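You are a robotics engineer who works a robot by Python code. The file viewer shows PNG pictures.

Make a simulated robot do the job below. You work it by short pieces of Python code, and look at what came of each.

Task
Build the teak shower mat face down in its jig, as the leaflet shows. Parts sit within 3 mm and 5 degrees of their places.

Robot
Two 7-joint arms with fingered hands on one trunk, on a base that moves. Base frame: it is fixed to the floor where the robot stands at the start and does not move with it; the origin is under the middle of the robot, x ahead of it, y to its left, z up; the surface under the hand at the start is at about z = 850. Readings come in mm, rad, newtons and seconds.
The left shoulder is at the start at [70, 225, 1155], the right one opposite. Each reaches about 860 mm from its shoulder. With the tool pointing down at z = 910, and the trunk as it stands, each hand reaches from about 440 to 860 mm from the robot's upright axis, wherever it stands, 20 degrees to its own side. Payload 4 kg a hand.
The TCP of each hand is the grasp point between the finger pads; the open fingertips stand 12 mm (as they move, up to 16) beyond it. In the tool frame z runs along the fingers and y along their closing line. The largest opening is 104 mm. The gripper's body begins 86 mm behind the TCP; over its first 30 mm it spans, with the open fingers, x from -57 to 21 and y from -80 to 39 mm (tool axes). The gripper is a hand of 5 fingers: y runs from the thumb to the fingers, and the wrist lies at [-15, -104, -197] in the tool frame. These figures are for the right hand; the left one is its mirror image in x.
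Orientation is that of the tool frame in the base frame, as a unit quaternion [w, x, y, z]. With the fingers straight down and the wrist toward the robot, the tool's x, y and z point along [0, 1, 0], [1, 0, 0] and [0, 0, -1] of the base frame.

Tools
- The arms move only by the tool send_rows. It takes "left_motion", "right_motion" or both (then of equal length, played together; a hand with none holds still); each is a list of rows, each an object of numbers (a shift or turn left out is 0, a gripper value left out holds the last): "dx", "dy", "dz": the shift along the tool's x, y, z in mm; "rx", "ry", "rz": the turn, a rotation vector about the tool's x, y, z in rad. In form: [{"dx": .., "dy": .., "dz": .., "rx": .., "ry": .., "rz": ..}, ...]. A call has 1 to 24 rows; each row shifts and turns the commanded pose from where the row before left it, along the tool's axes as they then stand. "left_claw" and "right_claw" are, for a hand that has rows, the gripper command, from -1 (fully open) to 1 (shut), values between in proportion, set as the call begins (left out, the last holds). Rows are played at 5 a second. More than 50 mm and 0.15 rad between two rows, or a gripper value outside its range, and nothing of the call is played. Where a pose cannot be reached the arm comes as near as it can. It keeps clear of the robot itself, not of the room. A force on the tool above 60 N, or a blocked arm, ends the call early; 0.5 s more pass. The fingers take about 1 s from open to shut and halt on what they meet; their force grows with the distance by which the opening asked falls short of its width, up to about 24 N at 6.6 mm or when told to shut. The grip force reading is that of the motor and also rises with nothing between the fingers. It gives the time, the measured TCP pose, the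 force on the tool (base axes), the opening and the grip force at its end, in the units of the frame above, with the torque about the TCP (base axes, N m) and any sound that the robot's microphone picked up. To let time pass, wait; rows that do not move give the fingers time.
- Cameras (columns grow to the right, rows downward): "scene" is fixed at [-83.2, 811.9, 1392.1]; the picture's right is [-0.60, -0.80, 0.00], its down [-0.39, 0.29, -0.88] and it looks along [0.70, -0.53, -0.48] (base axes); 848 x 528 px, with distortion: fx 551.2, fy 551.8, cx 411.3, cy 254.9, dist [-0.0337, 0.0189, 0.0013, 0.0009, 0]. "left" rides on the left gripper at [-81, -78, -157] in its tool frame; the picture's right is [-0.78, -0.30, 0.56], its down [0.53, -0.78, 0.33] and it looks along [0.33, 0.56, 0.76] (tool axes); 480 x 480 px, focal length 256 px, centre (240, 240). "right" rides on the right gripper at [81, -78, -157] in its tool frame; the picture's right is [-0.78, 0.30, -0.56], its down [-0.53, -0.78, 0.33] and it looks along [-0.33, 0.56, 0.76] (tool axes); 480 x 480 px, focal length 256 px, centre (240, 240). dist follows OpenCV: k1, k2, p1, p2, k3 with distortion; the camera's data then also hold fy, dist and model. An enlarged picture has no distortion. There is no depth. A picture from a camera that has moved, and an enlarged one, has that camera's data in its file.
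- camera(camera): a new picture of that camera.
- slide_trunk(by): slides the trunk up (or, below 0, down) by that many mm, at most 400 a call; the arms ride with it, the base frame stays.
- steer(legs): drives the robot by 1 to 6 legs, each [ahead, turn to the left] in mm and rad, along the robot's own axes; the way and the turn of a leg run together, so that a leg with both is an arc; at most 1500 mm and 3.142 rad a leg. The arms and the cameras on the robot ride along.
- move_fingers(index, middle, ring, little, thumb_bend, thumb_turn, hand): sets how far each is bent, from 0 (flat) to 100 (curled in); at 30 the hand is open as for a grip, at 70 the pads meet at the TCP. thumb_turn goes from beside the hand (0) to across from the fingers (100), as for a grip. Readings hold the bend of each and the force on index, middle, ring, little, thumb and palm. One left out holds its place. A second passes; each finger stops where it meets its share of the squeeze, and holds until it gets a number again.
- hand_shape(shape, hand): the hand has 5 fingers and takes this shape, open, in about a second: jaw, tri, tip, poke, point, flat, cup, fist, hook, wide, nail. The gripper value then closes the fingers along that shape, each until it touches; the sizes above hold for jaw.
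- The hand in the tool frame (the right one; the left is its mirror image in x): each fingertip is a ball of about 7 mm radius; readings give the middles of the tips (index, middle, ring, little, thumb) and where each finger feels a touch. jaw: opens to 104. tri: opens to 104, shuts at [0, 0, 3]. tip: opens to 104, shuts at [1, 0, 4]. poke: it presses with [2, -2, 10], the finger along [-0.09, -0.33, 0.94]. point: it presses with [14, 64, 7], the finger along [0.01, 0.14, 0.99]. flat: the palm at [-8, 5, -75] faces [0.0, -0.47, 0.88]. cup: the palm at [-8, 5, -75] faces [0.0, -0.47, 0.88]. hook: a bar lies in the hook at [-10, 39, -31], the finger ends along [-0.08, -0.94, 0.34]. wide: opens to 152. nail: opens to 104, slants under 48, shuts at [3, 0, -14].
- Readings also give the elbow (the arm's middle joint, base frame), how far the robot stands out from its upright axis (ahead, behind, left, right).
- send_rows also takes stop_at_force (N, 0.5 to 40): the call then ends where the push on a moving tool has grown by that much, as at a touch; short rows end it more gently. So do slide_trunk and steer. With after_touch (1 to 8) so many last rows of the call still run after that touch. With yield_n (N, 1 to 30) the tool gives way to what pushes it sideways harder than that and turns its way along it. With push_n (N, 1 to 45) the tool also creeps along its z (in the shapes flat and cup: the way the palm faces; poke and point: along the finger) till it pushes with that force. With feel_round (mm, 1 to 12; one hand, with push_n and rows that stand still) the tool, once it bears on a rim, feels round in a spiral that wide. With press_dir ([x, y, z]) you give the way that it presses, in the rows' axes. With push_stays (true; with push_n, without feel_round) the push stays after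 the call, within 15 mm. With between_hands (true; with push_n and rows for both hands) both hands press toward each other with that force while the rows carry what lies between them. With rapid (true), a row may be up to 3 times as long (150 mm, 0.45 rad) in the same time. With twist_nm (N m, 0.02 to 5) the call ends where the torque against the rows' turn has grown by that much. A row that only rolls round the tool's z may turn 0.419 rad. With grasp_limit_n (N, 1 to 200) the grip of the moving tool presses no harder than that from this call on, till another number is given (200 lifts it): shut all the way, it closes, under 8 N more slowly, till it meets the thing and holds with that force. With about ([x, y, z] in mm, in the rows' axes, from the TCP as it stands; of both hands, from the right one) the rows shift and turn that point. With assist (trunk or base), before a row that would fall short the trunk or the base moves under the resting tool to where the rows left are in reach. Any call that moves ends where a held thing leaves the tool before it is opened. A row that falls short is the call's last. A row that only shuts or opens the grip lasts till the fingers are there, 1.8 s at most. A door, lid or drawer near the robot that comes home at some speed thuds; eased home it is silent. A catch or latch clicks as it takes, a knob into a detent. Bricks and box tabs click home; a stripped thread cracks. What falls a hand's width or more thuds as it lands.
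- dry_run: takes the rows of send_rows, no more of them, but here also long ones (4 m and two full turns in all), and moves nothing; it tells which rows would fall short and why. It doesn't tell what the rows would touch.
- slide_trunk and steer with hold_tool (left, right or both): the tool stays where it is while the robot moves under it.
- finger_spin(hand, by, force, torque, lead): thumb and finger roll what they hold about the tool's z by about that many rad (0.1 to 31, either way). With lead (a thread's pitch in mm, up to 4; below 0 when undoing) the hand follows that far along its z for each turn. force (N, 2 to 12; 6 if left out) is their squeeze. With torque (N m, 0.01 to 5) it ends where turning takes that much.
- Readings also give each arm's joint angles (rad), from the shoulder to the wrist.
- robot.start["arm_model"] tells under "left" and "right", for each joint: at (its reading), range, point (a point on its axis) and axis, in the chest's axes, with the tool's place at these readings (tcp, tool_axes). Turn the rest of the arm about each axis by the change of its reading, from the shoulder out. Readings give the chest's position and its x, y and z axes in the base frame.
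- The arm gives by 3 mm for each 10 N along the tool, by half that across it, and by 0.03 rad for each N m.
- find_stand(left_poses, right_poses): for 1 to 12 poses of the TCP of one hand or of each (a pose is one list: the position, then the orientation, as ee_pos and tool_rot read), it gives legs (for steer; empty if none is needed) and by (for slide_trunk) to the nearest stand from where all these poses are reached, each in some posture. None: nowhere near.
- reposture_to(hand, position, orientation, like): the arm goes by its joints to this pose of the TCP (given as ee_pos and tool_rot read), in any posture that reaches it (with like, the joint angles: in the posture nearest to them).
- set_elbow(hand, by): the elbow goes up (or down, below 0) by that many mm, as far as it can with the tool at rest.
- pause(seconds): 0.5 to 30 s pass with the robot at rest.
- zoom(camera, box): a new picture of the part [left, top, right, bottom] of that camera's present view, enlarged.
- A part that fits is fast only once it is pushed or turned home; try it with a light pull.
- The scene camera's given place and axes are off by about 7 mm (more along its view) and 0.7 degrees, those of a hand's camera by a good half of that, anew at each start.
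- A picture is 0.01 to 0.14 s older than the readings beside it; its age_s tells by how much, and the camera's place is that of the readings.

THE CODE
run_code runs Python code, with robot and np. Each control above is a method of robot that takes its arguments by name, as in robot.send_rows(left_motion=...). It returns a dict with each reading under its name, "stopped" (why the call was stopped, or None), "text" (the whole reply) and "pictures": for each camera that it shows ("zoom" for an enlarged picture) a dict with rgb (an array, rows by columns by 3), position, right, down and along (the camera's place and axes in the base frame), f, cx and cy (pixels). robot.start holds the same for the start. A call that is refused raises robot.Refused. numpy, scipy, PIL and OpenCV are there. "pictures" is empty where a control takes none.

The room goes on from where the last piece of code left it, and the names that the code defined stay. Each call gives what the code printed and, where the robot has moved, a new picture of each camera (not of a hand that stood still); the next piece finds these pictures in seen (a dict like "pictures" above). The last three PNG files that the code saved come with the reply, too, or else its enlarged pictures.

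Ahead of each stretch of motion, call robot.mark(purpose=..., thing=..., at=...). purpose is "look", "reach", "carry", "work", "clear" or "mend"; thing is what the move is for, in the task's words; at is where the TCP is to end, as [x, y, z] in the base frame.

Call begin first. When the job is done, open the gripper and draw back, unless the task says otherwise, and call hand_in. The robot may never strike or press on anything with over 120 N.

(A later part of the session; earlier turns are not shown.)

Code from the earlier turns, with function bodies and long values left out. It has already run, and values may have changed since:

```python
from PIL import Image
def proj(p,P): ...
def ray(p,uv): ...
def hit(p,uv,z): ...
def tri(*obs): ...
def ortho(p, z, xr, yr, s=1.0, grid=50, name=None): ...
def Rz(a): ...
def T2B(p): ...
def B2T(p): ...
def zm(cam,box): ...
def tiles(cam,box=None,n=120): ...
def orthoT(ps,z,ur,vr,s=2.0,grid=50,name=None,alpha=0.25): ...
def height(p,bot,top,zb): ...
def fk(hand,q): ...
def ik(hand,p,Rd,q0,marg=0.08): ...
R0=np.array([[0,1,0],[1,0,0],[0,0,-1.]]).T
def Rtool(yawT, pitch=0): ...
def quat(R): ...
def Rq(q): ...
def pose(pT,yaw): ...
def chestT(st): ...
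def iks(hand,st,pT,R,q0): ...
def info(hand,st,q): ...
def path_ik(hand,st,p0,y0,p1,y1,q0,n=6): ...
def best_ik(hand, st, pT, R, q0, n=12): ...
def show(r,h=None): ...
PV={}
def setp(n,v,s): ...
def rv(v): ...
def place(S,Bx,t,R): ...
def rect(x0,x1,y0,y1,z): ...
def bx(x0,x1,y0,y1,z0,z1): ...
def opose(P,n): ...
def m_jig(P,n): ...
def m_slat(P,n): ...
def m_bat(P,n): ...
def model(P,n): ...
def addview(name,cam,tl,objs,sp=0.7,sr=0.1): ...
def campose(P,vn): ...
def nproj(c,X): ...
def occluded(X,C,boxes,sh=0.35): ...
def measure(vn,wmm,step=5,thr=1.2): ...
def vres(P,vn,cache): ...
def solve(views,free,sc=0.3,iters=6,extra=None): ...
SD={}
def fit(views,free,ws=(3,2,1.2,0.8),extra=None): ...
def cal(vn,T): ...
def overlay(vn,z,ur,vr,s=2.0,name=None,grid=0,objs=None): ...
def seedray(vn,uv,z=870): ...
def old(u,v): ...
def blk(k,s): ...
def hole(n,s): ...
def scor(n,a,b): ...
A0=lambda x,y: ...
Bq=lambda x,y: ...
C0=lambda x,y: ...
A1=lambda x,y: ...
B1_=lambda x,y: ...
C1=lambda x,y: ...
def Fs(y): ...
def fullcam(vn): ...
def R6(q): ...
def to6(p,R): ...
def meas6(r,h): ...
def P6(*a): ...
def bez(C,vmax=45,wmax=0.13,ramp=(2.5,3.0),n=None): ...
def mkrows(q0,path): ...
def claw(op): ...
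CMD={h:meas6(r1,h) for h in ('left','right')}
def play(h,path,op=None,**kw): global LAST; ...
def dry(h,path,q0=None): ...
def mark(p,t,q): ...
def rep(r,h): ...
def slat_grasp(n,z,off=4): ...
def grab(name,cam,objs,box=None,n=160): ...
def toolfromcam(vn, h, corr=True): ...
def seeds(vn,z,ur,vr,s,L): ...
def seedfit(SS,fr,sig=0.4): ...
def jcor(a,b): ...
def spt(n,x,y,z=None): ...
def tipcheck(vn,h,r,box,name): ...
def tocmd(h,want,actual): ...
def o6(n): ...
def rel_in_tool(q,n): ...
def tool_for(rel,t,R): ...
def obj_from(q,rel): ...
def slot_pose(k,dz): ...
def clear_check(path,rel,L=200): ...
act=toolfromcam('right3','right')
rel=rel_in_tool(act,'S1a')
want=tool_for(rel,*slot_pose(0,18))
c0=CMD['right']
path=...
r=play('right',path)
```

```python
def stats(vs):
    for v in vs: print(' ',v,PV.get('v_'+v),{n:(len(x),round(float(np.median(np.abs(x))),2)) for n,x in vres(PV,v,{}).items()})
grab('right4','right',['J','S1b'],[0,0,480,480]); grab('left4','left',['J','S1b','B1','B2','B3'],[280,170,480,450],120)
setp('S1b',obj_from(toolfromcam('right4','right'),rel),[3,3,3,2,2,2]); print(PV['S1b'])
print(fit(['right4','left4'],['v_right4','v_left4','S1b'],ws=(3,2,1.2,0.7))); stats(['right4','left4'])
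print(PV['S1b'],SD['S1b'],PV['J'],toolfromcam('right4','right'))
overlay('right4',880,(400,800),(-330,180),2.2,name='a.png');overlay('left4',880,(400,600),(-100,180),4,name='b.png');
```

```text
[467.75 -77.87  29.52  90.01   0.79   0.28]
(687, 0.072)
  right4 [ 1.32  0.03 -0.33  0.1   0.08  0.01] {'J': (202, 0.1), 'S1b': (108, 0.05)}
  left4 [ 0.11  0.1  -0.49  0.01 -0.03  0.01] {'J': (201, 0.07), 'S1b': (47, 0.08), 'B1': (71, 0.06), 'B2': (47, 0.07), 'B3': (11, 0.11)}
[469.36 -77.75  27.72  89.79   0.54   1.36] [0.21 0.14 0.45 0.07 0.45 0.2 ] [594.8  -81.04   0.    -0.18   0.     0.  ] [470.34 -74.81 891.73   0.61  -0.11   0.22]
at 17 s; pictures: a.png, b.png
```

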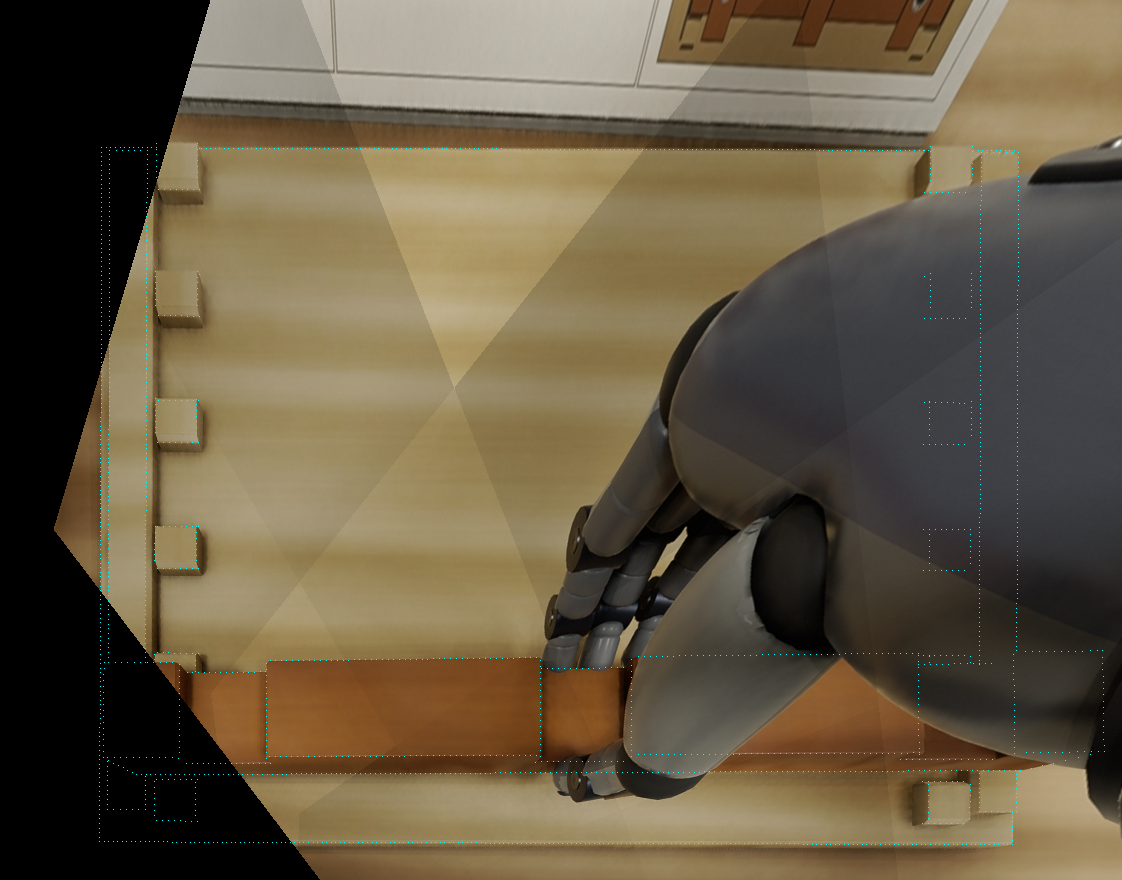

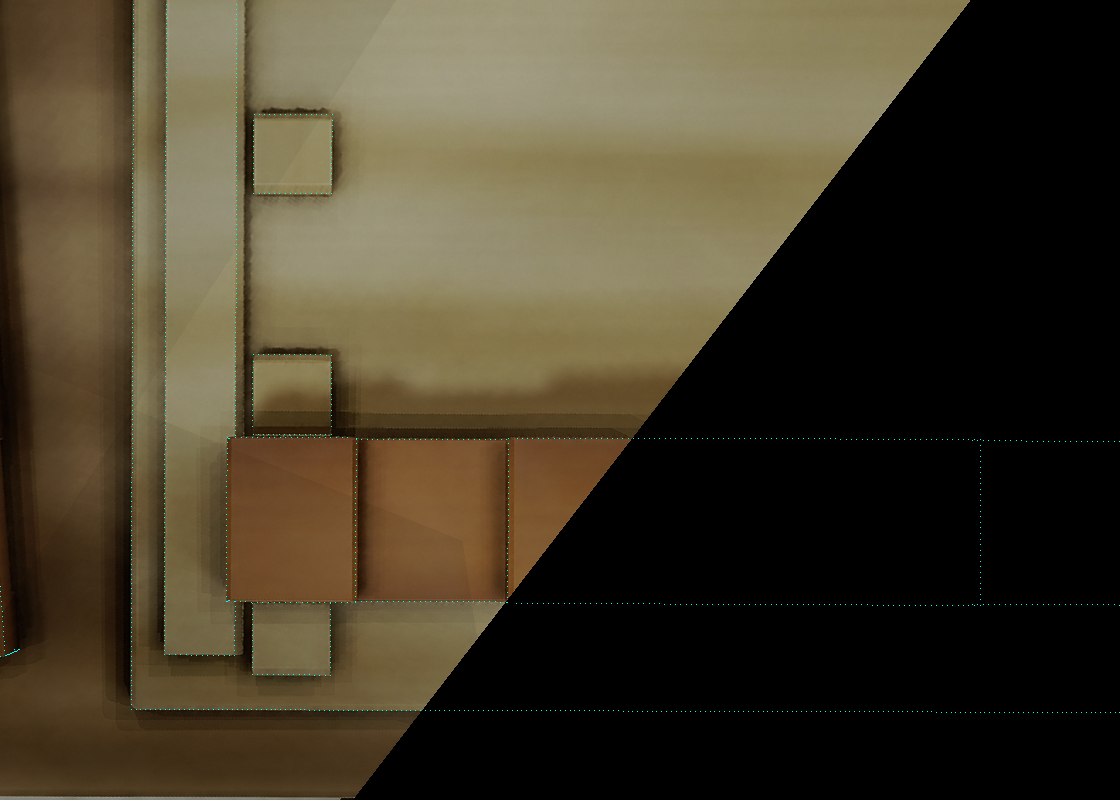

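```python
act=toolfromcam('right4','right'); rel=rel_in_tool(act,'S1b')
a1=tocmd('right',tool_for(rel,*slot_pose(0,9)),act); a2=tocmd('right',tool_for(rel,*slot_pose(0,-1.5)),act); print(a1,a2)
c0=CMD['right']; m=a1.copy(); m[2]=c0[2]-2
path=bez([c0,m,a1],n=3,ramp=(1,1))+bez([a1,a2],n=4,ramp=(0.5,0.5))
r=play('right',path,stop_at_force=7); rep(r,'right')
```

```text
[473.41 -81.16 884.84   0.44   1.35  -0.56] [473.41 -81.16 874.34   0.44   1.35  -0.56]
STOPPED stopped in row 7 (right hand): the force on the tool changed by as much as was asked; the commanded pose now lies on the row's line, as far along as the tool got
right cmd [473.41 -81.16 874.34   0.44   1.35  -0.56] 
   meas [471.47 -78.67 877.5    0.55   1.45  -0.57] F [-3.21 -0.32 -2.5 ] M [-0.    0.04 -0.01] 
   open 31.2 ff [11.1, 6.4, 2.9, 0.0, 23.7, 0.0] tips [[6.0, 23.5, 4.5], [-11.4, 23.9, 4.3], [-27.9, 24.5, 0.7], [-43.1, 20.9, -12.6], [-0.7, -24.8, 3.3]] t 19.3 stopped in row 7 (right hand): the force on the tool changed by as much as was asked; the commanded pose now lies on the row's line, as far along as the tool got
    right joints allow a turn about the tool's z of: [4.538, -2.443]
    stopped in row 7 (right hand): the force on the tool changed by as much as was asked; the commanded pose now lies on the row's line, as far along as the tool got
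at 19 s; pictures: scene, right
```

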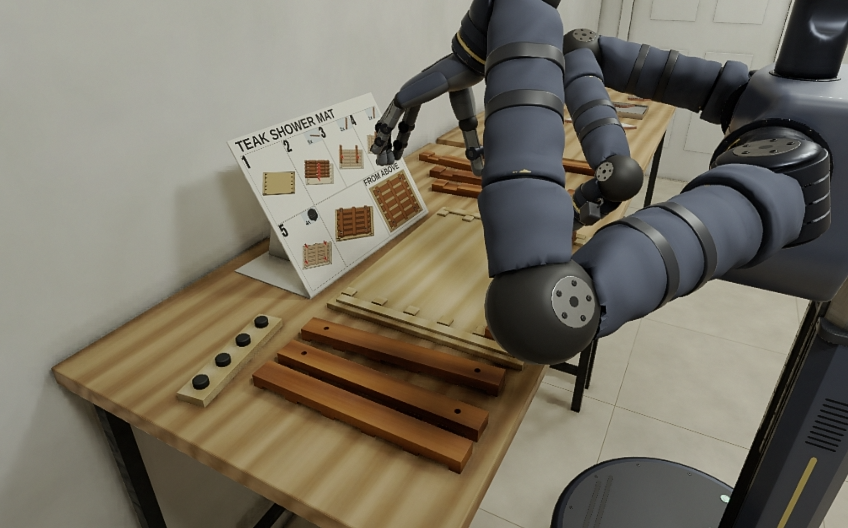

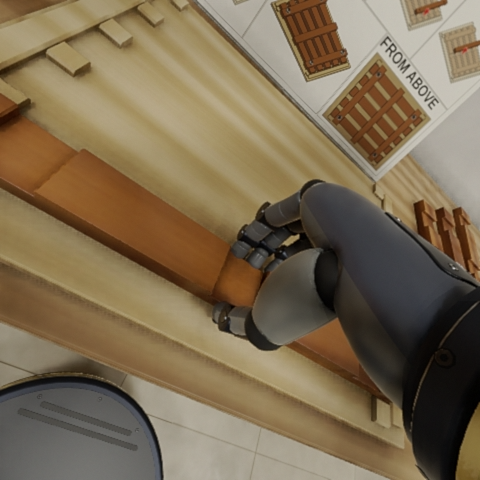

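```python
NV=[4]
def look(h,n,rel,others,lbox=None,ws=(2.5,1.5,1,0.7),ov=None,scene=None):
    NV[0]+=1; k=NV[0]; nn=n+'_%d'%k; vs=[grab(h+str(k),h,['J',nn]+others)]
    setp(nn,obj_from(toolfromcam(vs[0],h),rel),[3,3,3,2,2,2]); pred=PV[nn].copy()
    oh='left' if h=='right' else 'right'
    if lbox: vs.append(grab(oh+str(k),oh,['J',nn]+others,lbox,120))
    fr=['v_'+v for v in vs]+[nn]
    if scene: vs.append(grab('scene'+str(k),'scene',['J',nn]+others,scene,100))
    print(fit(vs,fr,ws=ws)); stats(vs); act=toolfromcam(vs[0],h)
    print('pred',pred,'\nfit ',PV[nn],SD[nn],'\ninJ',inJ(nn),'\ntool',act)
    return nn,vs,act,rel_in_tool(act,nn)
def inJ(n):
    t,R=o6('J'); t2,R2=o6(n); return to6(R.T@(t2-t),R.T@R2@R0)
nn,vs,act,rel=look('right','S1',rel,['B1'],[280,170,480,450])
overlay(vs[1],870,(400,600),(0,180),4,name='b.png');
```

```text
(616, 0.074)
  right5 [ 0.29 -0.26  0.99 -0.06 -0.06 -0.09] {'J': (186, 0.09), 'S1_5': (109, 0.06)}
  left5 [ 0.03  0.15 -0.53  0.01 -0.03  0.01] {'J': (203, 0.07), 'S1_5': (47, 0.12), 'B1': (71, 0.05)}
pred [471.18 -80.33  11.47  89.81  -0.15  -0.36] 
fit  [471.23 -81.17  12.71  89.77   0.08  -0.13] [0.19 0.17 0.34 0.05 0.44 0.13] 
inJ [-123.56   -0.53   12.71   89.95    0.08   -0.13] 
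tool [472.34 -78.33 876.73   0.55   1.54  -0.55]
at 19 s; pictures: b.png
```

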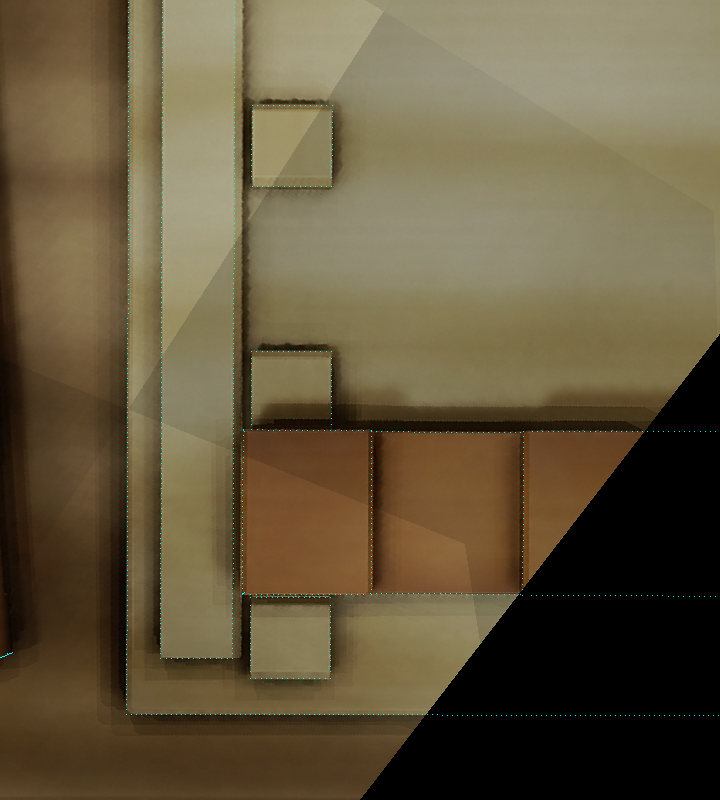

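```python
CMD['right'][2]=877.1
def release_and_next(thing,nxt,nthing,op=48,dz=-0.6,du=0):
    c=CMD['right'].copy(); mark('clear',thing,c+P6(0,0,40))
    r=play('right',[c+P6(du,0,dz)]*2,op=op); rep(r,'right')
    c=CMD['right'].copy(); g=slat_grasp(nxt,890); g[3]-=0.3
    mark('reach',nthing,slat_grasp(nxt,864))
    up=c+P6(0,0,70); up[4:]=0
    path=bez([c,c+P6(0,0,50),up,P6((c[0]+g[0])/2,(c[1]+g[1])/2,945,g[3]*0.6),g+P6(0,0,60),g+P6(0,0,30),g],vmax=42,wmax=0.13)
    r=play('right',path); rep(r,'right'); return r
r=release_and_next('first slat','S2','second slat',du=-0.4)
```

```text
right cmd [473.01 -81.16 876.5    0.44   1.35  -0.56] 
   meas [471.74 -78.57 877.4    0.55   1.51  -0.66] F [-0.31  0.03  0.2 ] M [ 0.01 -0.02  0.01] 
   open 47.7 ff [0.0, 0.0, 0.0, 0.1, 0.1, 0.0] tips [[6.0, 31.1, 4.2], [-11.2, 31.5, 4.1], [-28.2, 30.8, 0.2], [-43.1, 33.2, -12.1], [0.6, -32.1, 2.7]] t 20.8 None
    right joints allow a turn about the tool's z of: [4.538, -2.443]
right cmd [ 654.44 -439.54  890.    -87.46    0.      0.  ] 
   meas [ 654.69 -437.57  893.3   -87.5    -0.11    0.03] F [0.44 1.23 0.  ] M [ 0.01 -0.02  0.  ] 
   open 47.7 ff [0.1, 0.0, 0.0, 0.1, 0.0, 0.0] tips [[6.0, 31.1, 4.2], [-11.2, 31.5, 4.1], [-27.2, 31.2, -0.1], [-43.1, 33.2, -12.1], [0.6, -32.1, 2.7]] t 24.4 None
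    right joints allow a turn about the tool's z of: [4.014, -1.92]
at 24 s; pictures: scene, right
```

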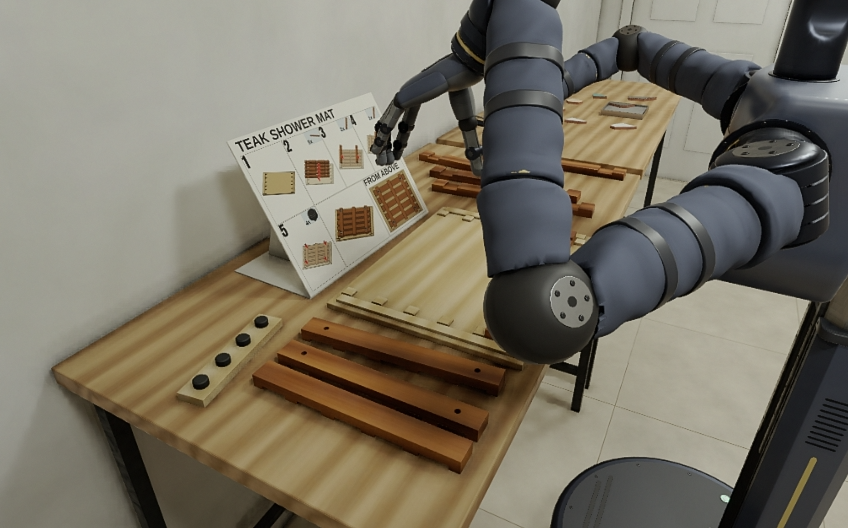

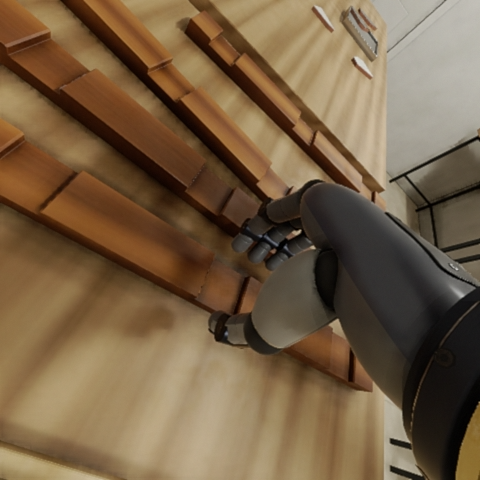

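```python
def locate(h,objs,ws=(2.5,1.5,1,0.7)):
    NV[0]+=1; v=grab(h+str(NV[0]),h,objs); print(fit([v],['v_'+v],ws=ws)); stats([v]); act=toolfromcam(v,h); print('tool',act,'raw',toolfromcam(v,h,False),'cmd',CMD[h]); return v,act
def settle(n,k,others,box=[280,170,480,450]):
    t,R=slot_pose(k,0.3); o=to6(t,R@R0); o[2]-=PV['zt'][0]; setp(n,o,[2,2,2,1,1,1])
    NV[0]+=1; vs=[grab('left%d'%NV[0],'left',['J',n]+others,box,120),grab('scene%d'%NV[0],'scene',['J',n]+others,[320,190,600,380],100)]
    print(fit(vs,['v_'+vs[0],n],ws=(2,1.2,0.7))); stats(vs); print(n,'inJ',inJ(n),SD[n]); return vs
vs=settle('S1',0,['B1'])
v,act=locate('right',['J','S2','S3','S4','S5'])
def grip_slat(n,act,z=863.6,off=4):
    g=tocmd('right',slat_grasp(n,z,off),act); c=CMD['right']; m=g.copy(); m[2]=c[2]-4
    r=play('right',bez([c,m,g],n=4,ramp=(1,2))); 
    if r['stopped'] or r['right_contact_force'][2]>4: rep(r,'right'); return r
    r=play('right',[CMD['right']]*2,op=0); rep(r,'right'); return r
```

```text
(689, 0.054)
  left6 [ 0.12  0.05 -0.41  0.01 -0.02  0.01] {'J': (206, 0.07), 'S1': (47, 0.08), 'B1': (70, 0.04)}
  scene6 None {'J': (266, 0.05), 'S1': (21, 0.06), 'B1': (79, 0.05)}
S1 inJ [-123.39   -0.39   12.3    90.01   -0.05   -0.16] [0.22 0.23 0.58 0.04 0.73 0.17]
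(535, 0.08)
  right7 [-0.81 -0.05 -0.16  0.06  0.01 -0.05] {'J': (5, 0.36), 'S2': (137, 0.1), 'S3': (109, 0.06), 'S4': (113, 0.06), 'S5': (171, 0.11)}
tool [ 654.4  -437.62  891.85  -87.42   -0.13   -0.02] raw [ 655.32 -437.8   892.08  -87.36   -0.12   -0.08] cmd [ 654.44 -439.54  890.    -87.46    0.      0.  ]
at 24 s; pictures: 230_zoom.png, 231_zoom.png, 232_zoom.png
```

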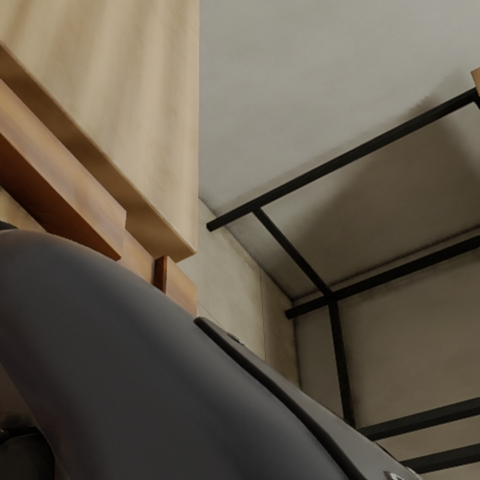

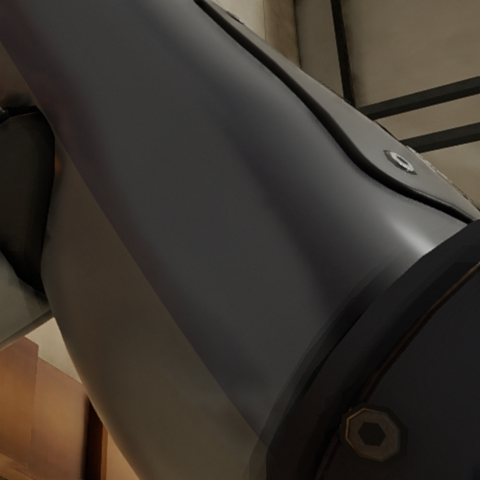

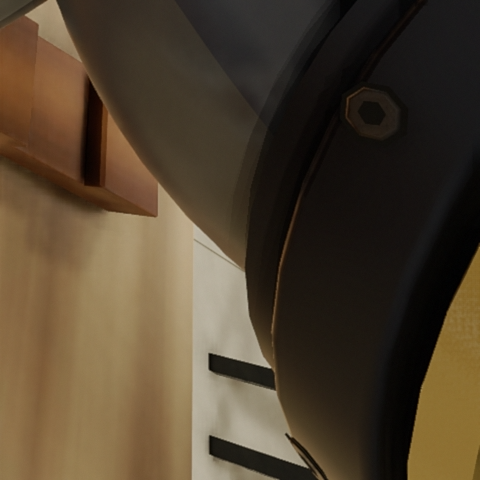

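```python
REL0=(np.array([-3.5,-1.5,12.0]),np.diag([1.,-1,-1])@Rz(np.radians(-0.55)))
def carry_path(k,rel,off,back):
    c0=CMD['right']; want=tool_for(rel,*slot_pose(k,20))+off; want[4:]=0
    path=bez([c0,c0+P6(0,0,90),P6(c0[0]-back[0],c0[1]+back[1],950,c0[3]),P6(back[2],back[3],935,back[4]),P6(min(want[0],back[5]),-190,935,-10),want+P6(0,0,50),want],vmax=40,wmax=0.12,ramp=(3.5,3.5))
    clear_check([c0]+path,rel); return path
r=grip_slat('S2',act)
if r['right_finger forces'][4]>15 and 28<r['right_opening']<42:
    path=carry_path(1,REL0,P6(1,-3,-1.5,-0.2),(50,0,520,-380,-70,600))
    mark('carry','second slat',tool_for(REL0,*slot_pose(1,0)))
```

```text
right cmd [ 654.48 -441.47  861.75  -87.21    0.13    0.02] 
   meas [ 653.96 -440.2   863.4   -87.17   -0.14   -0.08] F [-0.85  0.05  0.2 ] M [-0.01  0.04  0.06] 
   open 32.5 ff [11.9, 6.3, 4.0, 0.5, 22.2, 0.1] tips [[5.9, 24.2, 4.5], [-10.1, 24.6, 3.6], [-28.4, 24.6, 0.7], [-42.5, 21.3, -12.7], [1.6, -24.9, 3.3]] t 27.0 None
    right joints allow a turn about the tool's z of: [4.014, -1.92]
leaflet clearance 51 min u 380
[[ 654.  654.  653.  645.  620.  598.  583.  572.  563.  556.  550.  545.  541.  539.  537.  535.  535.  535.  535.  535.]
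 [-441. -441. -441. -440. -425. -403. -380. -357. -333. -309. -284. -259. -233. -206. -178. -147. -114.  -90.  -81.  -80.]
 [ 862.  867.  883.  909.  931.  938.  939.  940.  939.  939.  938.  937.  936.  934.  932.  929.  922.  911.  898.  893.]
 [ -87.  -87.  -87.  -87.  -83.  -76.  -70.  -63.  -57.  -50.  -44.  -37.  -31.  -24.  -18.  -11.   -5.   -1.    0.    0.]]
at 27 s; pictures: scene, right
```

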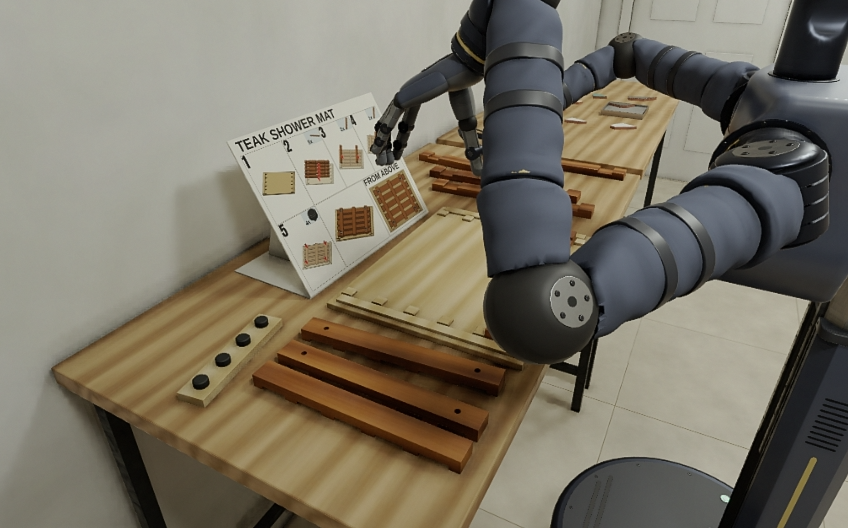

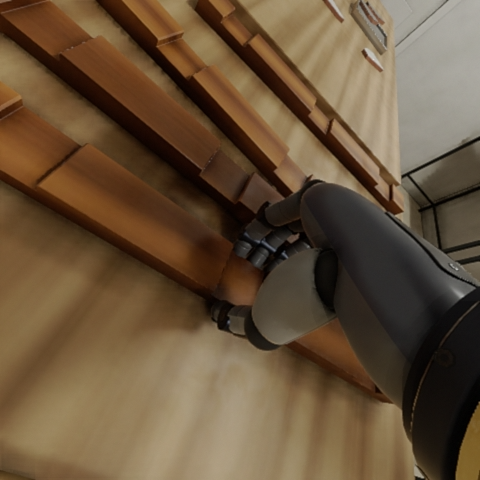

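```python
def quiet(): Image.fromarray(np.zeros((8,8,3),np.uint8)).save('q.png')
r=play('right',path); rep(r,'right')
RELH=(REL0[0],REL0[1]@rv(np.radians([0,0.7,0])))
nn,vs,act,rel=look('right','S2',RELH,['S1','B1'],[280,170,480,450],ws=(3,2,1.2,0.7)); print(rel)
overlay(vs[0],880,(400,800),(-330,180),1.8,name='a.png');overlay(vs[1],880,(420,620),(-60,180),3,name='b.png');
```

```text
right cmd [535.27 -80.33 892.78   0.17   0.     0.  ] 
   meas [533.28 -80.58 893.     0.14   0.13   0.22] F [-0.65  0.51 -1.7 ] M [0.03 0.03 0.03] 
   open 32.3 ff [11.9, 6.9, 3.5, 0.5, 22.7, 0.0] tips [[5.9, 24.2, 4.5], [-10.1, 24.6, 3.6], [-26.7, 24.0, 0.0], [-42.5, 21.3, -12.7], [0.7, -24.2, 2.0]] t 31.3 None
    right joints allow a turn about the tool's z of: [4.712, -1.222]
(772, 0.083)
  right8 [ 0.84 -0.15 -0.98 -0.01  0.09  0.01] {'J': (137, 0.08), 'S2_8': (113, 0.1), 'S1': (138, 0.13)}
  left8 [ 0.23  0.09 -0.47 -0.   -0.02  0.01] {'J': (200, 0.06), 'S2_8': (67, 0.1), 'S1': (47, 0.06), 'B1': (70, 0.05)}
pred [533.28 -82.68  30.16  89.54   0.22   0.56] 
fit  [534.48 -83.11  30.16  89.01   0.48  -0.32] [0.16 0.13 0.26 0.05 0.41 0.1 ] 
inJ [-60.31  -2.26  30.16  89.19   0.48  -0.32] 
tool [535.44 -79.38 892.03   0.1    0.13   0.3 ]
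(array([-3.75, -0.91, 10.91]), array([[ 1.  ,  0.02, -0.  ],
       [ 0.02, -1.  ,  0.  ],
       [-0.  , -0.  , -1.  ]]))
at 31 s; pictures: scene, right, a.png, b.png
```

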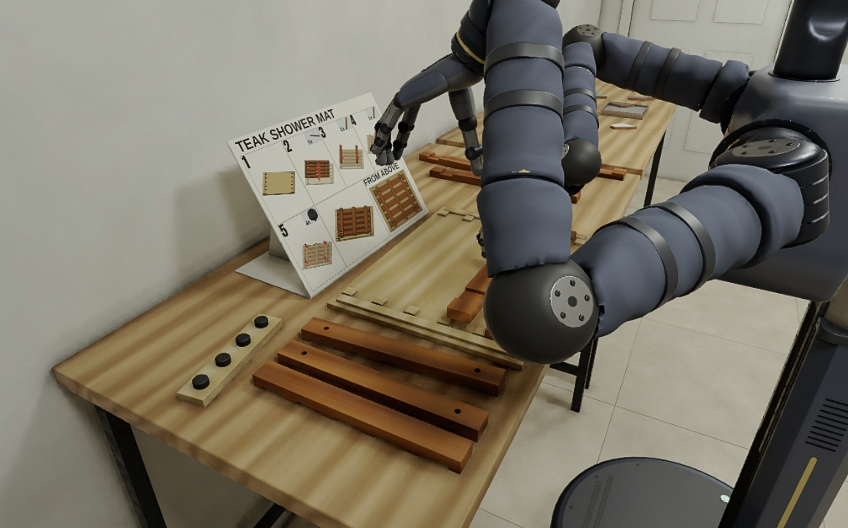

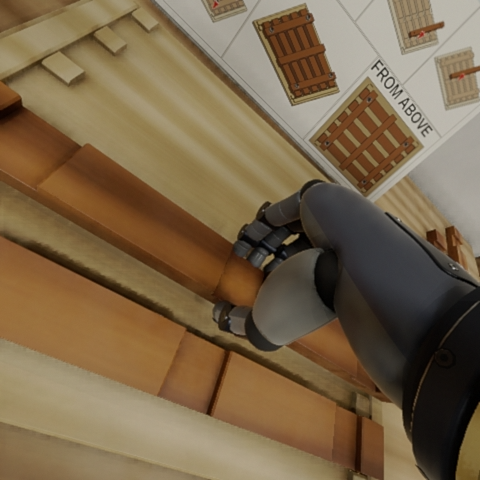

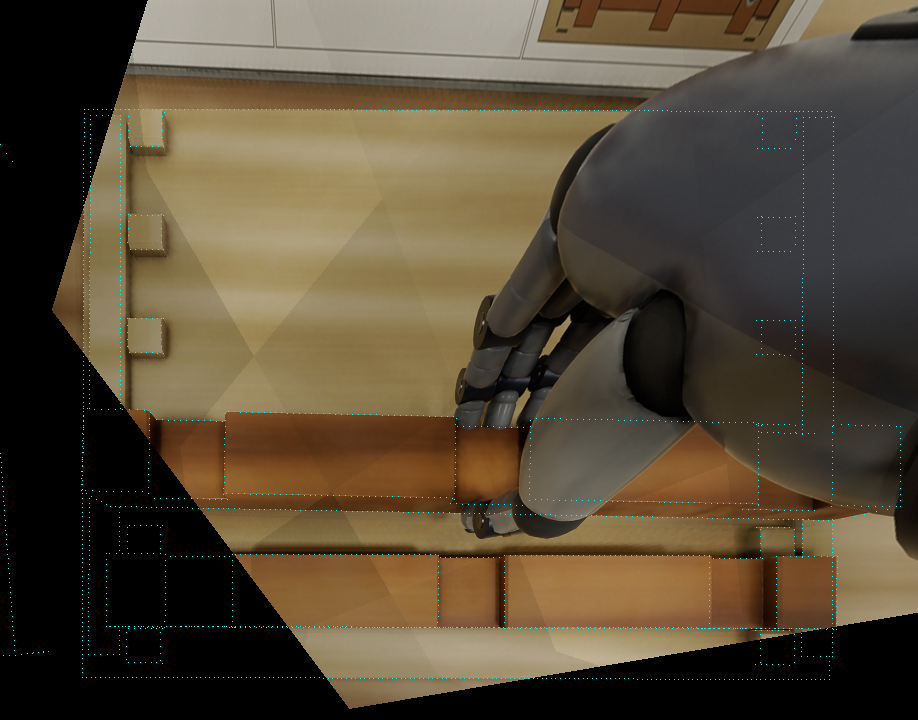

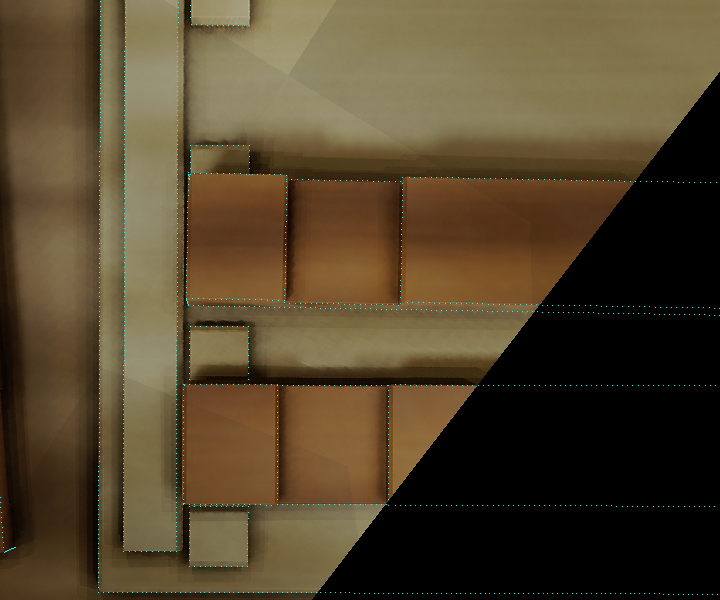

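```python
def lower_slat(k,rel,act):
    a1=tocmd('right',tool_for(rel,*slot_pose(k,9.5)),act); a2=tocmd('right',tool_for(rel,*slot_pose(k,-0.3)),act)
    c0=CMD['right'].copy(); m=a1.copy(); m[2]=c0[2]-2
    path=bez([c0,m,a1],n=3,ramp=(1,1))+bez([a1,a2],n=3,ramp=(0.5,1))
    r=play('right',path,stop_at_force=7); rep(r,'right')
    if r['stopped']: CMD['right'][2]=c0[2]+(meas6(r,'right')[2]-act[2])
    return r
r=lower_slat(1,rel,act)
nn,vs,act,rel=look('right','S2',rel,['S1','B1'],[280,170,480,450]); quiet()
```

```text
right cmd [533.44 -78.   873.64   0.97  -0.33  -0.48] 
   meas [532.72 -76.93 876.5    0.81  -0.39  -0.66] F [ 0.09 -0.04  2.6 ] M [ 0.04  0.01 -0.02] 
   open 32.4 ff [12.1, 7.2, 3.5, 0.4, 23.0, 0.0] tips [[5.9, 24.2, 4.5], [-10.1, 24.6, 3.6], [-26.7, 24.0, 0.0], [-43.1, 19.9, -11.9], [-0.6, -24.5, 2.1]] t 32.8 None
    right joints allow a turn about the tool's z of: [4.712, -1.396]
(744, 0.084)
  right9 [1.59 0.87 0.   0.13 0.11 0.01] {'J': (116, 0.1), 'S2_9': (113, 0.07), 'S1': (129, 0.14)}
  left9 [ 0.1  -0.95 -0.02 -0.15 -0.02 -0.06] {'J': (202, 0.07), 'S2_9': (67, 0.08), 'S1': (47, 0.07), 'B1': (70, 0.07)}
pred [531.16 -80.79  14.75  89.77  -0.52   0.16] 
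fit  [532.55 -79.44  14.62  89.79  -0.24  -0.54] [0.17 0.14 0.28 0.05 0.42 0.12] 
inJ [-62.25   1.4   14.62  89.97  -0.24  -0.54] 
tool [533.21 -75.72 876.27   0.87  -0.25  -0.59]
at 33 s; pictures: scene, right, q.png
```

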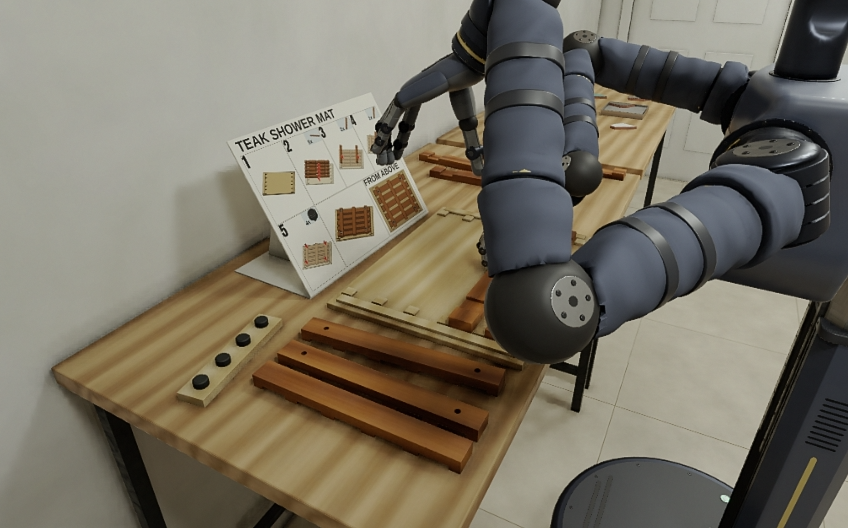

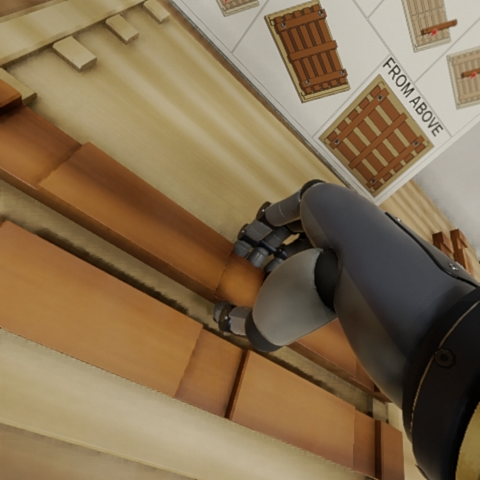

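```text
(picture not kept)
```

```python
c=CMD['right'].copy()
r=play('right',[c+P6(0,-1.0,0),c+P6(0,-1.6,-0.5),c+P6(0,-1.6,-1.0)]); rep(r,'right')
nn,vs,act,rel=look('right','S2',rel,['S1','B1'],[280,170,480,450]); quiet()
```

```text
right cmd [533.44 -79.6  872.64   0.97  -0.33  -0.48] 
   meas [531.44 -78.33 874.4    0.81  -0.36  -0.5 ] F [-0.08  0.8   0.1 ] M [-0.01 -0.02 -0.01] 
   open 32.4 ff [12.1, 7.0, 3.5, 1.0, 22.5, 0.1] tips [[5.9, 24.2, 4.5], [-10.1, 24.6, 3.6], [-26.7, 24.0, 0.0], [-43.1, 19.9, -11.9], [0.7, -24.7, 1.9]] t 33.4 None
    right joints allow a turn about the tool's z of: [4.712, -1.396]
(732, 0.078)
  right10 [ 1.57  0.65 -1.45  0.13  0.06  0.01] {'J': (110, 0.07), 'S2_10': (110, 0.09), 'S1': (126, 0.12)}
  left10 [ 0.28 -0.57  0.45 -0.07 -0.09  0.06] {'J': (202, 0.06), 'S2_10': (67, 0.08), 'S1': (47, 0.09), 'B1': (70, 0.07)}
pred [531.07 -81.95  14.24  89.77  -0.18  -0.33] 
fit  [532.34 -81.04  12.47  89.83   0.07   0.11] [0.15 0.13 0.25 0.05 0.39 0.1 ] 
inJ [-62.46  -0.2   12.47  90.01   0.07   0.11] 
tool [533.16 -77.19 874.16   0.86  -0.33  -0.47]
at 33 s; pictures: scene, q.png
```

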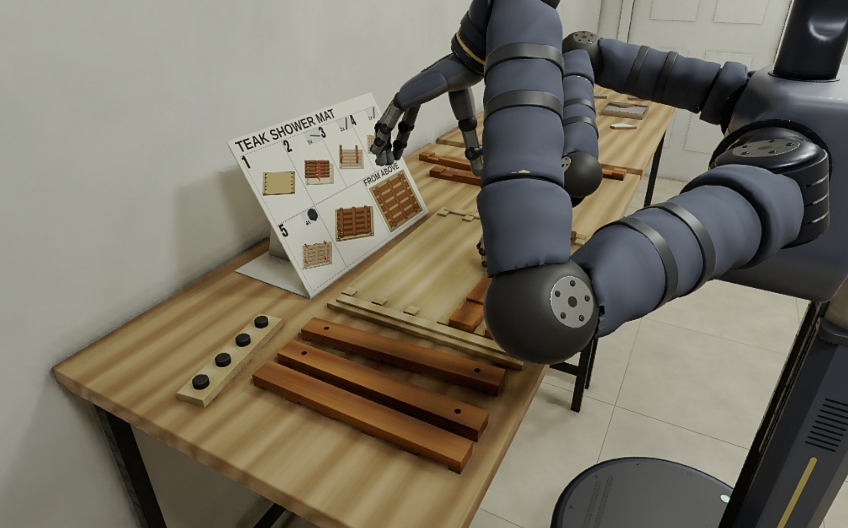

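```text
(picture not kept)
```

```python
r=release_and_next('second slat','S3','third slat',dz=0)
vs=settle('S2',1,['S1','B1'])
v,act=locate('right',['S3','S4','S5']); quiet()
```

```text
right cmd [533.44 -79.6  872.64   0.97  -0.33  -0.48] 
   meas [532.47 -78.46 874.     0.81  -0.36  -0.5 ] F [1.68 0.56 3.6 ] M [0.02 0.09 0.01] 
   open 48.1 ff [0.0, 0.0, 0.0, 0.0, 2.6, 0.1] tips [[6.6, 31.9, 3.4], [-11.2, 30.7, 4.2], [-27.0, 30.8, -0.1], [-42.2, 32.5, -12.4], [0.0, -32.6, 2.8]] t 34.8 None
    right joints allow a turn about the tool's z of: [4.712, -1.396]
right cmd [ 704.27 -517.15  890.    -90.82    0.      0.  ] 
   meas [ 703.94 -517.77  889.8   -90.67    0.04   -0.36] F [-0.1   0.26 -0.2 ] M [-0.   -0.01 -0.01] 
   open 47.5 ff [0.0, 0.1, 0.1, 0.0, 0.0, 0.0] tips [[6.6, 31.9, 3.4], [-11.2, 30.7, 4.2], [-27.0, 30.8, -0.1], [-42.2, 32.5, -12.4], [-0.1, -32.6, 2.8]] t 38.6 None
    right joints allow a turn about the tool's z of: [1.222, -1.745]
(773, 0.065)
  left11 [ 0.32 -0.57  0.52 -0.07 -0.08  0.06] {'J': (202, 0.06), 'S2': (67, 0.07), 'S1': (31, 0.46), 'B1': (70, 0.08)}
  scene11 None {'J': (262, 0.06), 'S2': (45, 0.08), 'S1': (17, 0.25), 'B1': (79, 0.05)}
S2 inJ [-62.4   -0.13  12.35  90.04   0.01  -0.03] [0.4  0.2  0.94 0.15 0.47 0.38]
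(339, 0.083)
  right12 [-0.53 -0.59  0.36 -0.04 -0.05 -0.11] {'S3': (136, 0.08), 'S4': (96, 0.06), 'S5': (107, 0.1)}
tool [ 704.44 -517.34  890.55  -90.71   -0.04   -0.38] raw [ 704.97 -516.8   890.21  -90.61   -0.1    -0.35] cmd [ 704.27 -517.15  890.    -90.82    0.      0.  ]
at 39 s; pictures: scene, right, q.png
```

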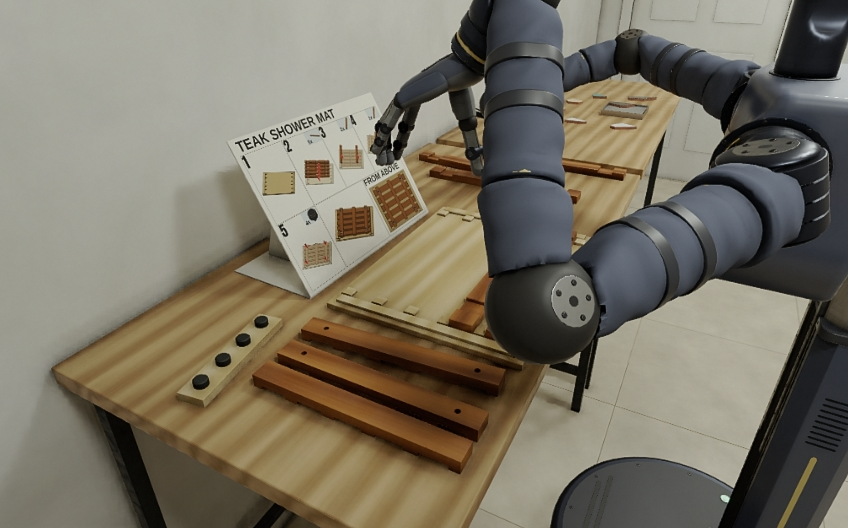

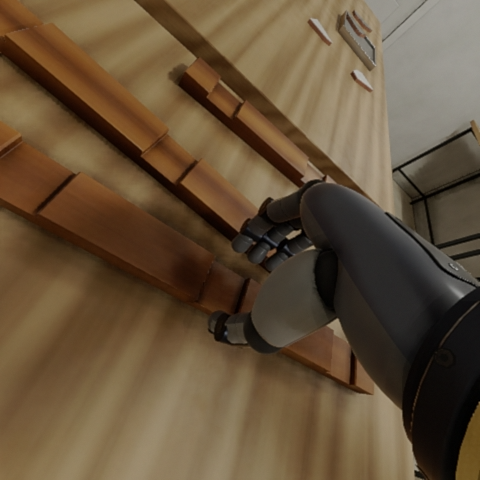

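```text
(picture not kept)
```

```python
print(fit(vs,['S1','S2'],ws=(2,1.2,0.7))); stats(vs); print(inJ('S1'),SD['S1'],inJ('S2'))
overlay(vs[0],880,(420,620),(-60,180),3.5,name='b.png')
Image.fromarray(zm('scene',[430,270,510,340])['rgb']).save('c.png')
```

```text
(801, 0.062)
  left11 [ 0.32 -0.57  0.52 -0.07 -0.08  0.06] {'J': (202, 0.06), 'S2': (67, 0.07), 'S1': (46, 0.08), 'B1': (70, 0.07)}
  scene11 None {'J': (262, 0.06), 'S2': (58, 0.1), 'S1': (17, 0.05), 'B1': (79, 0.05)}
[-124.44   -0.46   11.96   90.04   -0.11   -0.06] [0.24 0.22 0.61 0.04 0.76 0.18] [-62.26  -0.06  11.85  90.12   0.02  -0.3 ]
at 39 s; pictures: b.png, c.png
```

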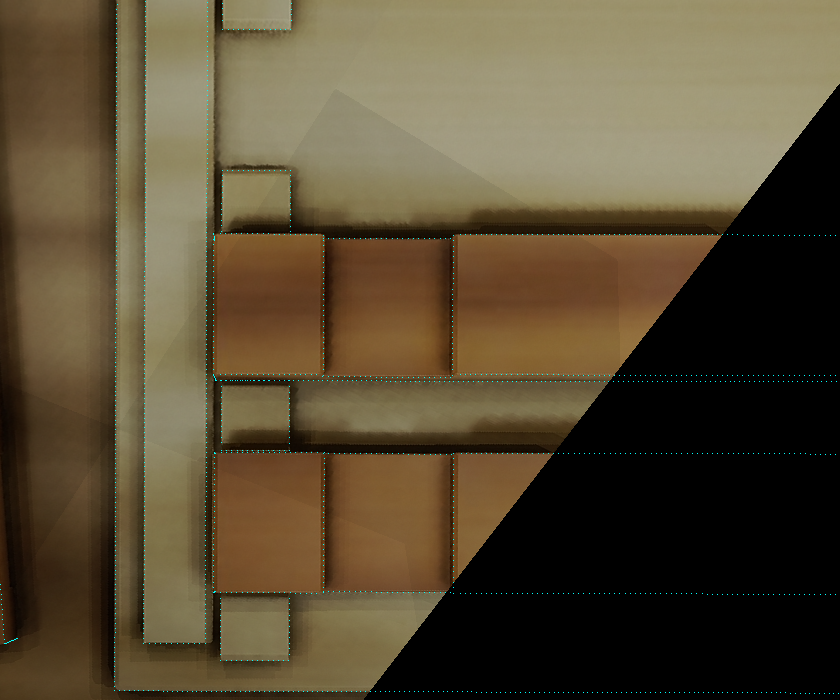

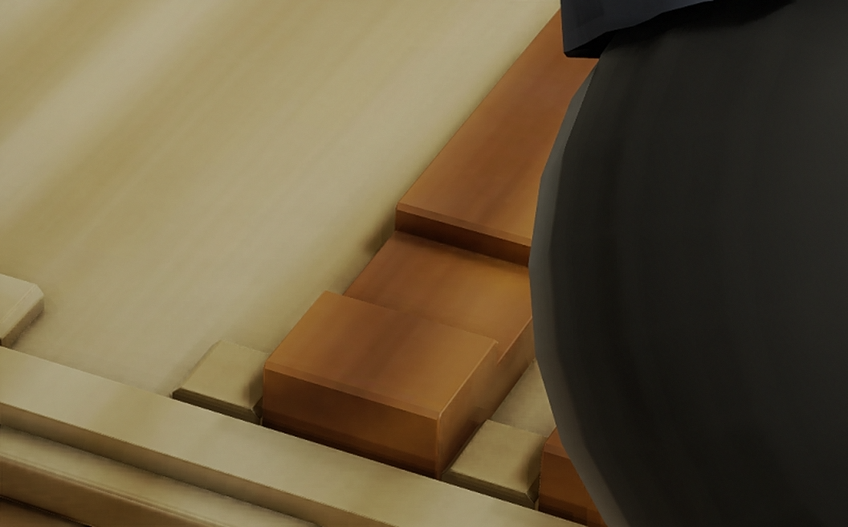

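```python
REL0=(np.array([-3.3,-1.2,11.3]),np.diag([1.,-1,-1])@Rz(np.radians(-0.8)))
r=grip_slat('S3',act,z=863.9)
path=carry_path(2,REL0,P6(0.5,-1.5,-0.5,-0.1),(60,0,560,-400,-60,600))
```

```text
right cmd [ 704.1  -516.95  863.35  -90.63    0.04    0.38] 
   meas [ 703.42 -517.21  863.4   -90.56    0.18    0.31] F [-0.31 -0.19  0.6 ] M [-0.01 -0.03  0.  ] 
   open 32.2 ff [12.3, 6.9, 2.6, 0.0, 21.8, 0.0] tips [[5.0, 24.8, 3.6], [-12.1, 24.9, 4.6], [-27.6, 24.3, 0.3], [-43.2, 21.4, -11.9], [1.1, -23.5, 2.9]] t 41.7 None
    right joints allow a turn about the tool's z of: [1.222, -1.745]
leaflet clearance 34 min u 429
[[ 704.  704.  702.  692.  667.  647.  633.  622.  614.  607.  602.  598.  596.  594.  594.  594.  595.  596.  596.  596.]
 [-517. -517. -517. -513. -493. -466. -438. -410. -381. -351. -321. -290. -258. -224. -190. -153. -115.  -89.  -80.  -79.]
 [ 863.  869.  886.  911.  932.  938.  940.  940.  940.  939.  938.  937.  936.  935.  933.  929.  923.  912.  899.  893.]
 [ -91.  -91.  -91.  -90.  -85.  -78.  -71.  -65.  -58.  -51.  -44.  -38.  -31.  -24.  -18.  -11.   -4.   -1.    0.    1.]]
at 42 s; pictures: scene, right
```

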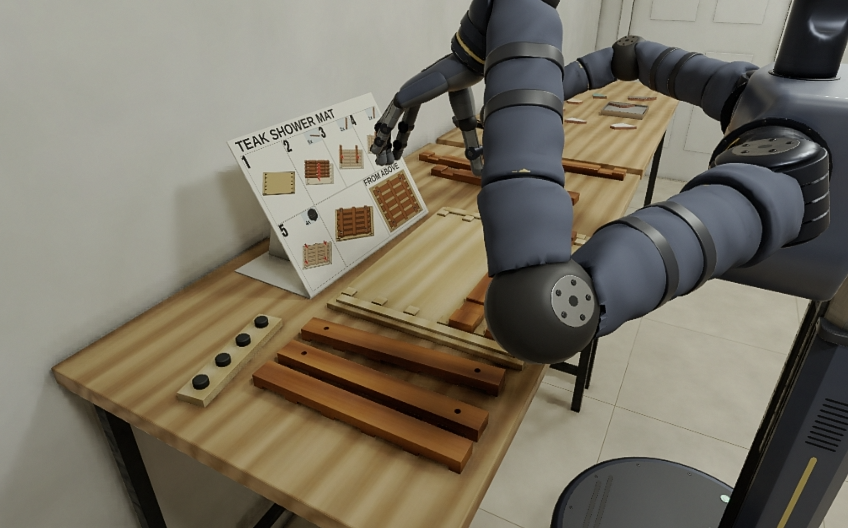

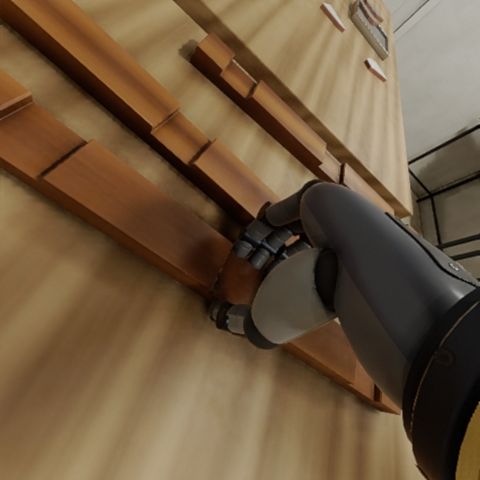

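```python
setp('S3a',PV['S3'],[5,5,3,3,5,3]); NV[0]+=1; v=grab('right%d'%NV[0],'right',['S3a','S4','S5'])
print(fit([v],['v_'+v,'S3a'],ws=(3,2,1.2,0.7))); stats([v]); act=toolfromcam(v,'right'); print(PV['S3a'],SD['S3a'],PV['S3'],act,rel_in_tool(act,'S3a'))
overlay(v,868,(480,950),(-700,-420),2.2,name='b.png'); tipcheck(v,'right',r,[180,200,340,360],'a.png')
```

```text
(271, 0.093)
  right13 [-0.73  0.24 -0.35  0.02 -0.02 -0.  ] {'S3a': (56, 0.31), 'S4': (81, 0.08), 'S5': (134, 0.08)}
[ 701.26 -518.07    0.47   -1.49   -0.27    0.47] [0.31 0.49 0.46 0.15 1.25 0.17] [ 700.27 -517.11    0.     -0.52    0.      0.  ] [ 703.6  -516.88  863.45  -90.47    0.14    0.37] (array([-2.37,  1.29, 12.01]), array([[ 1.  ,  0.02,  0.01],
       [ 0.02, -1.  , -0.01],
       [ 0.01,  0.01, -1.  ]]))
at 42 s; pictures: b.png, a.png
```

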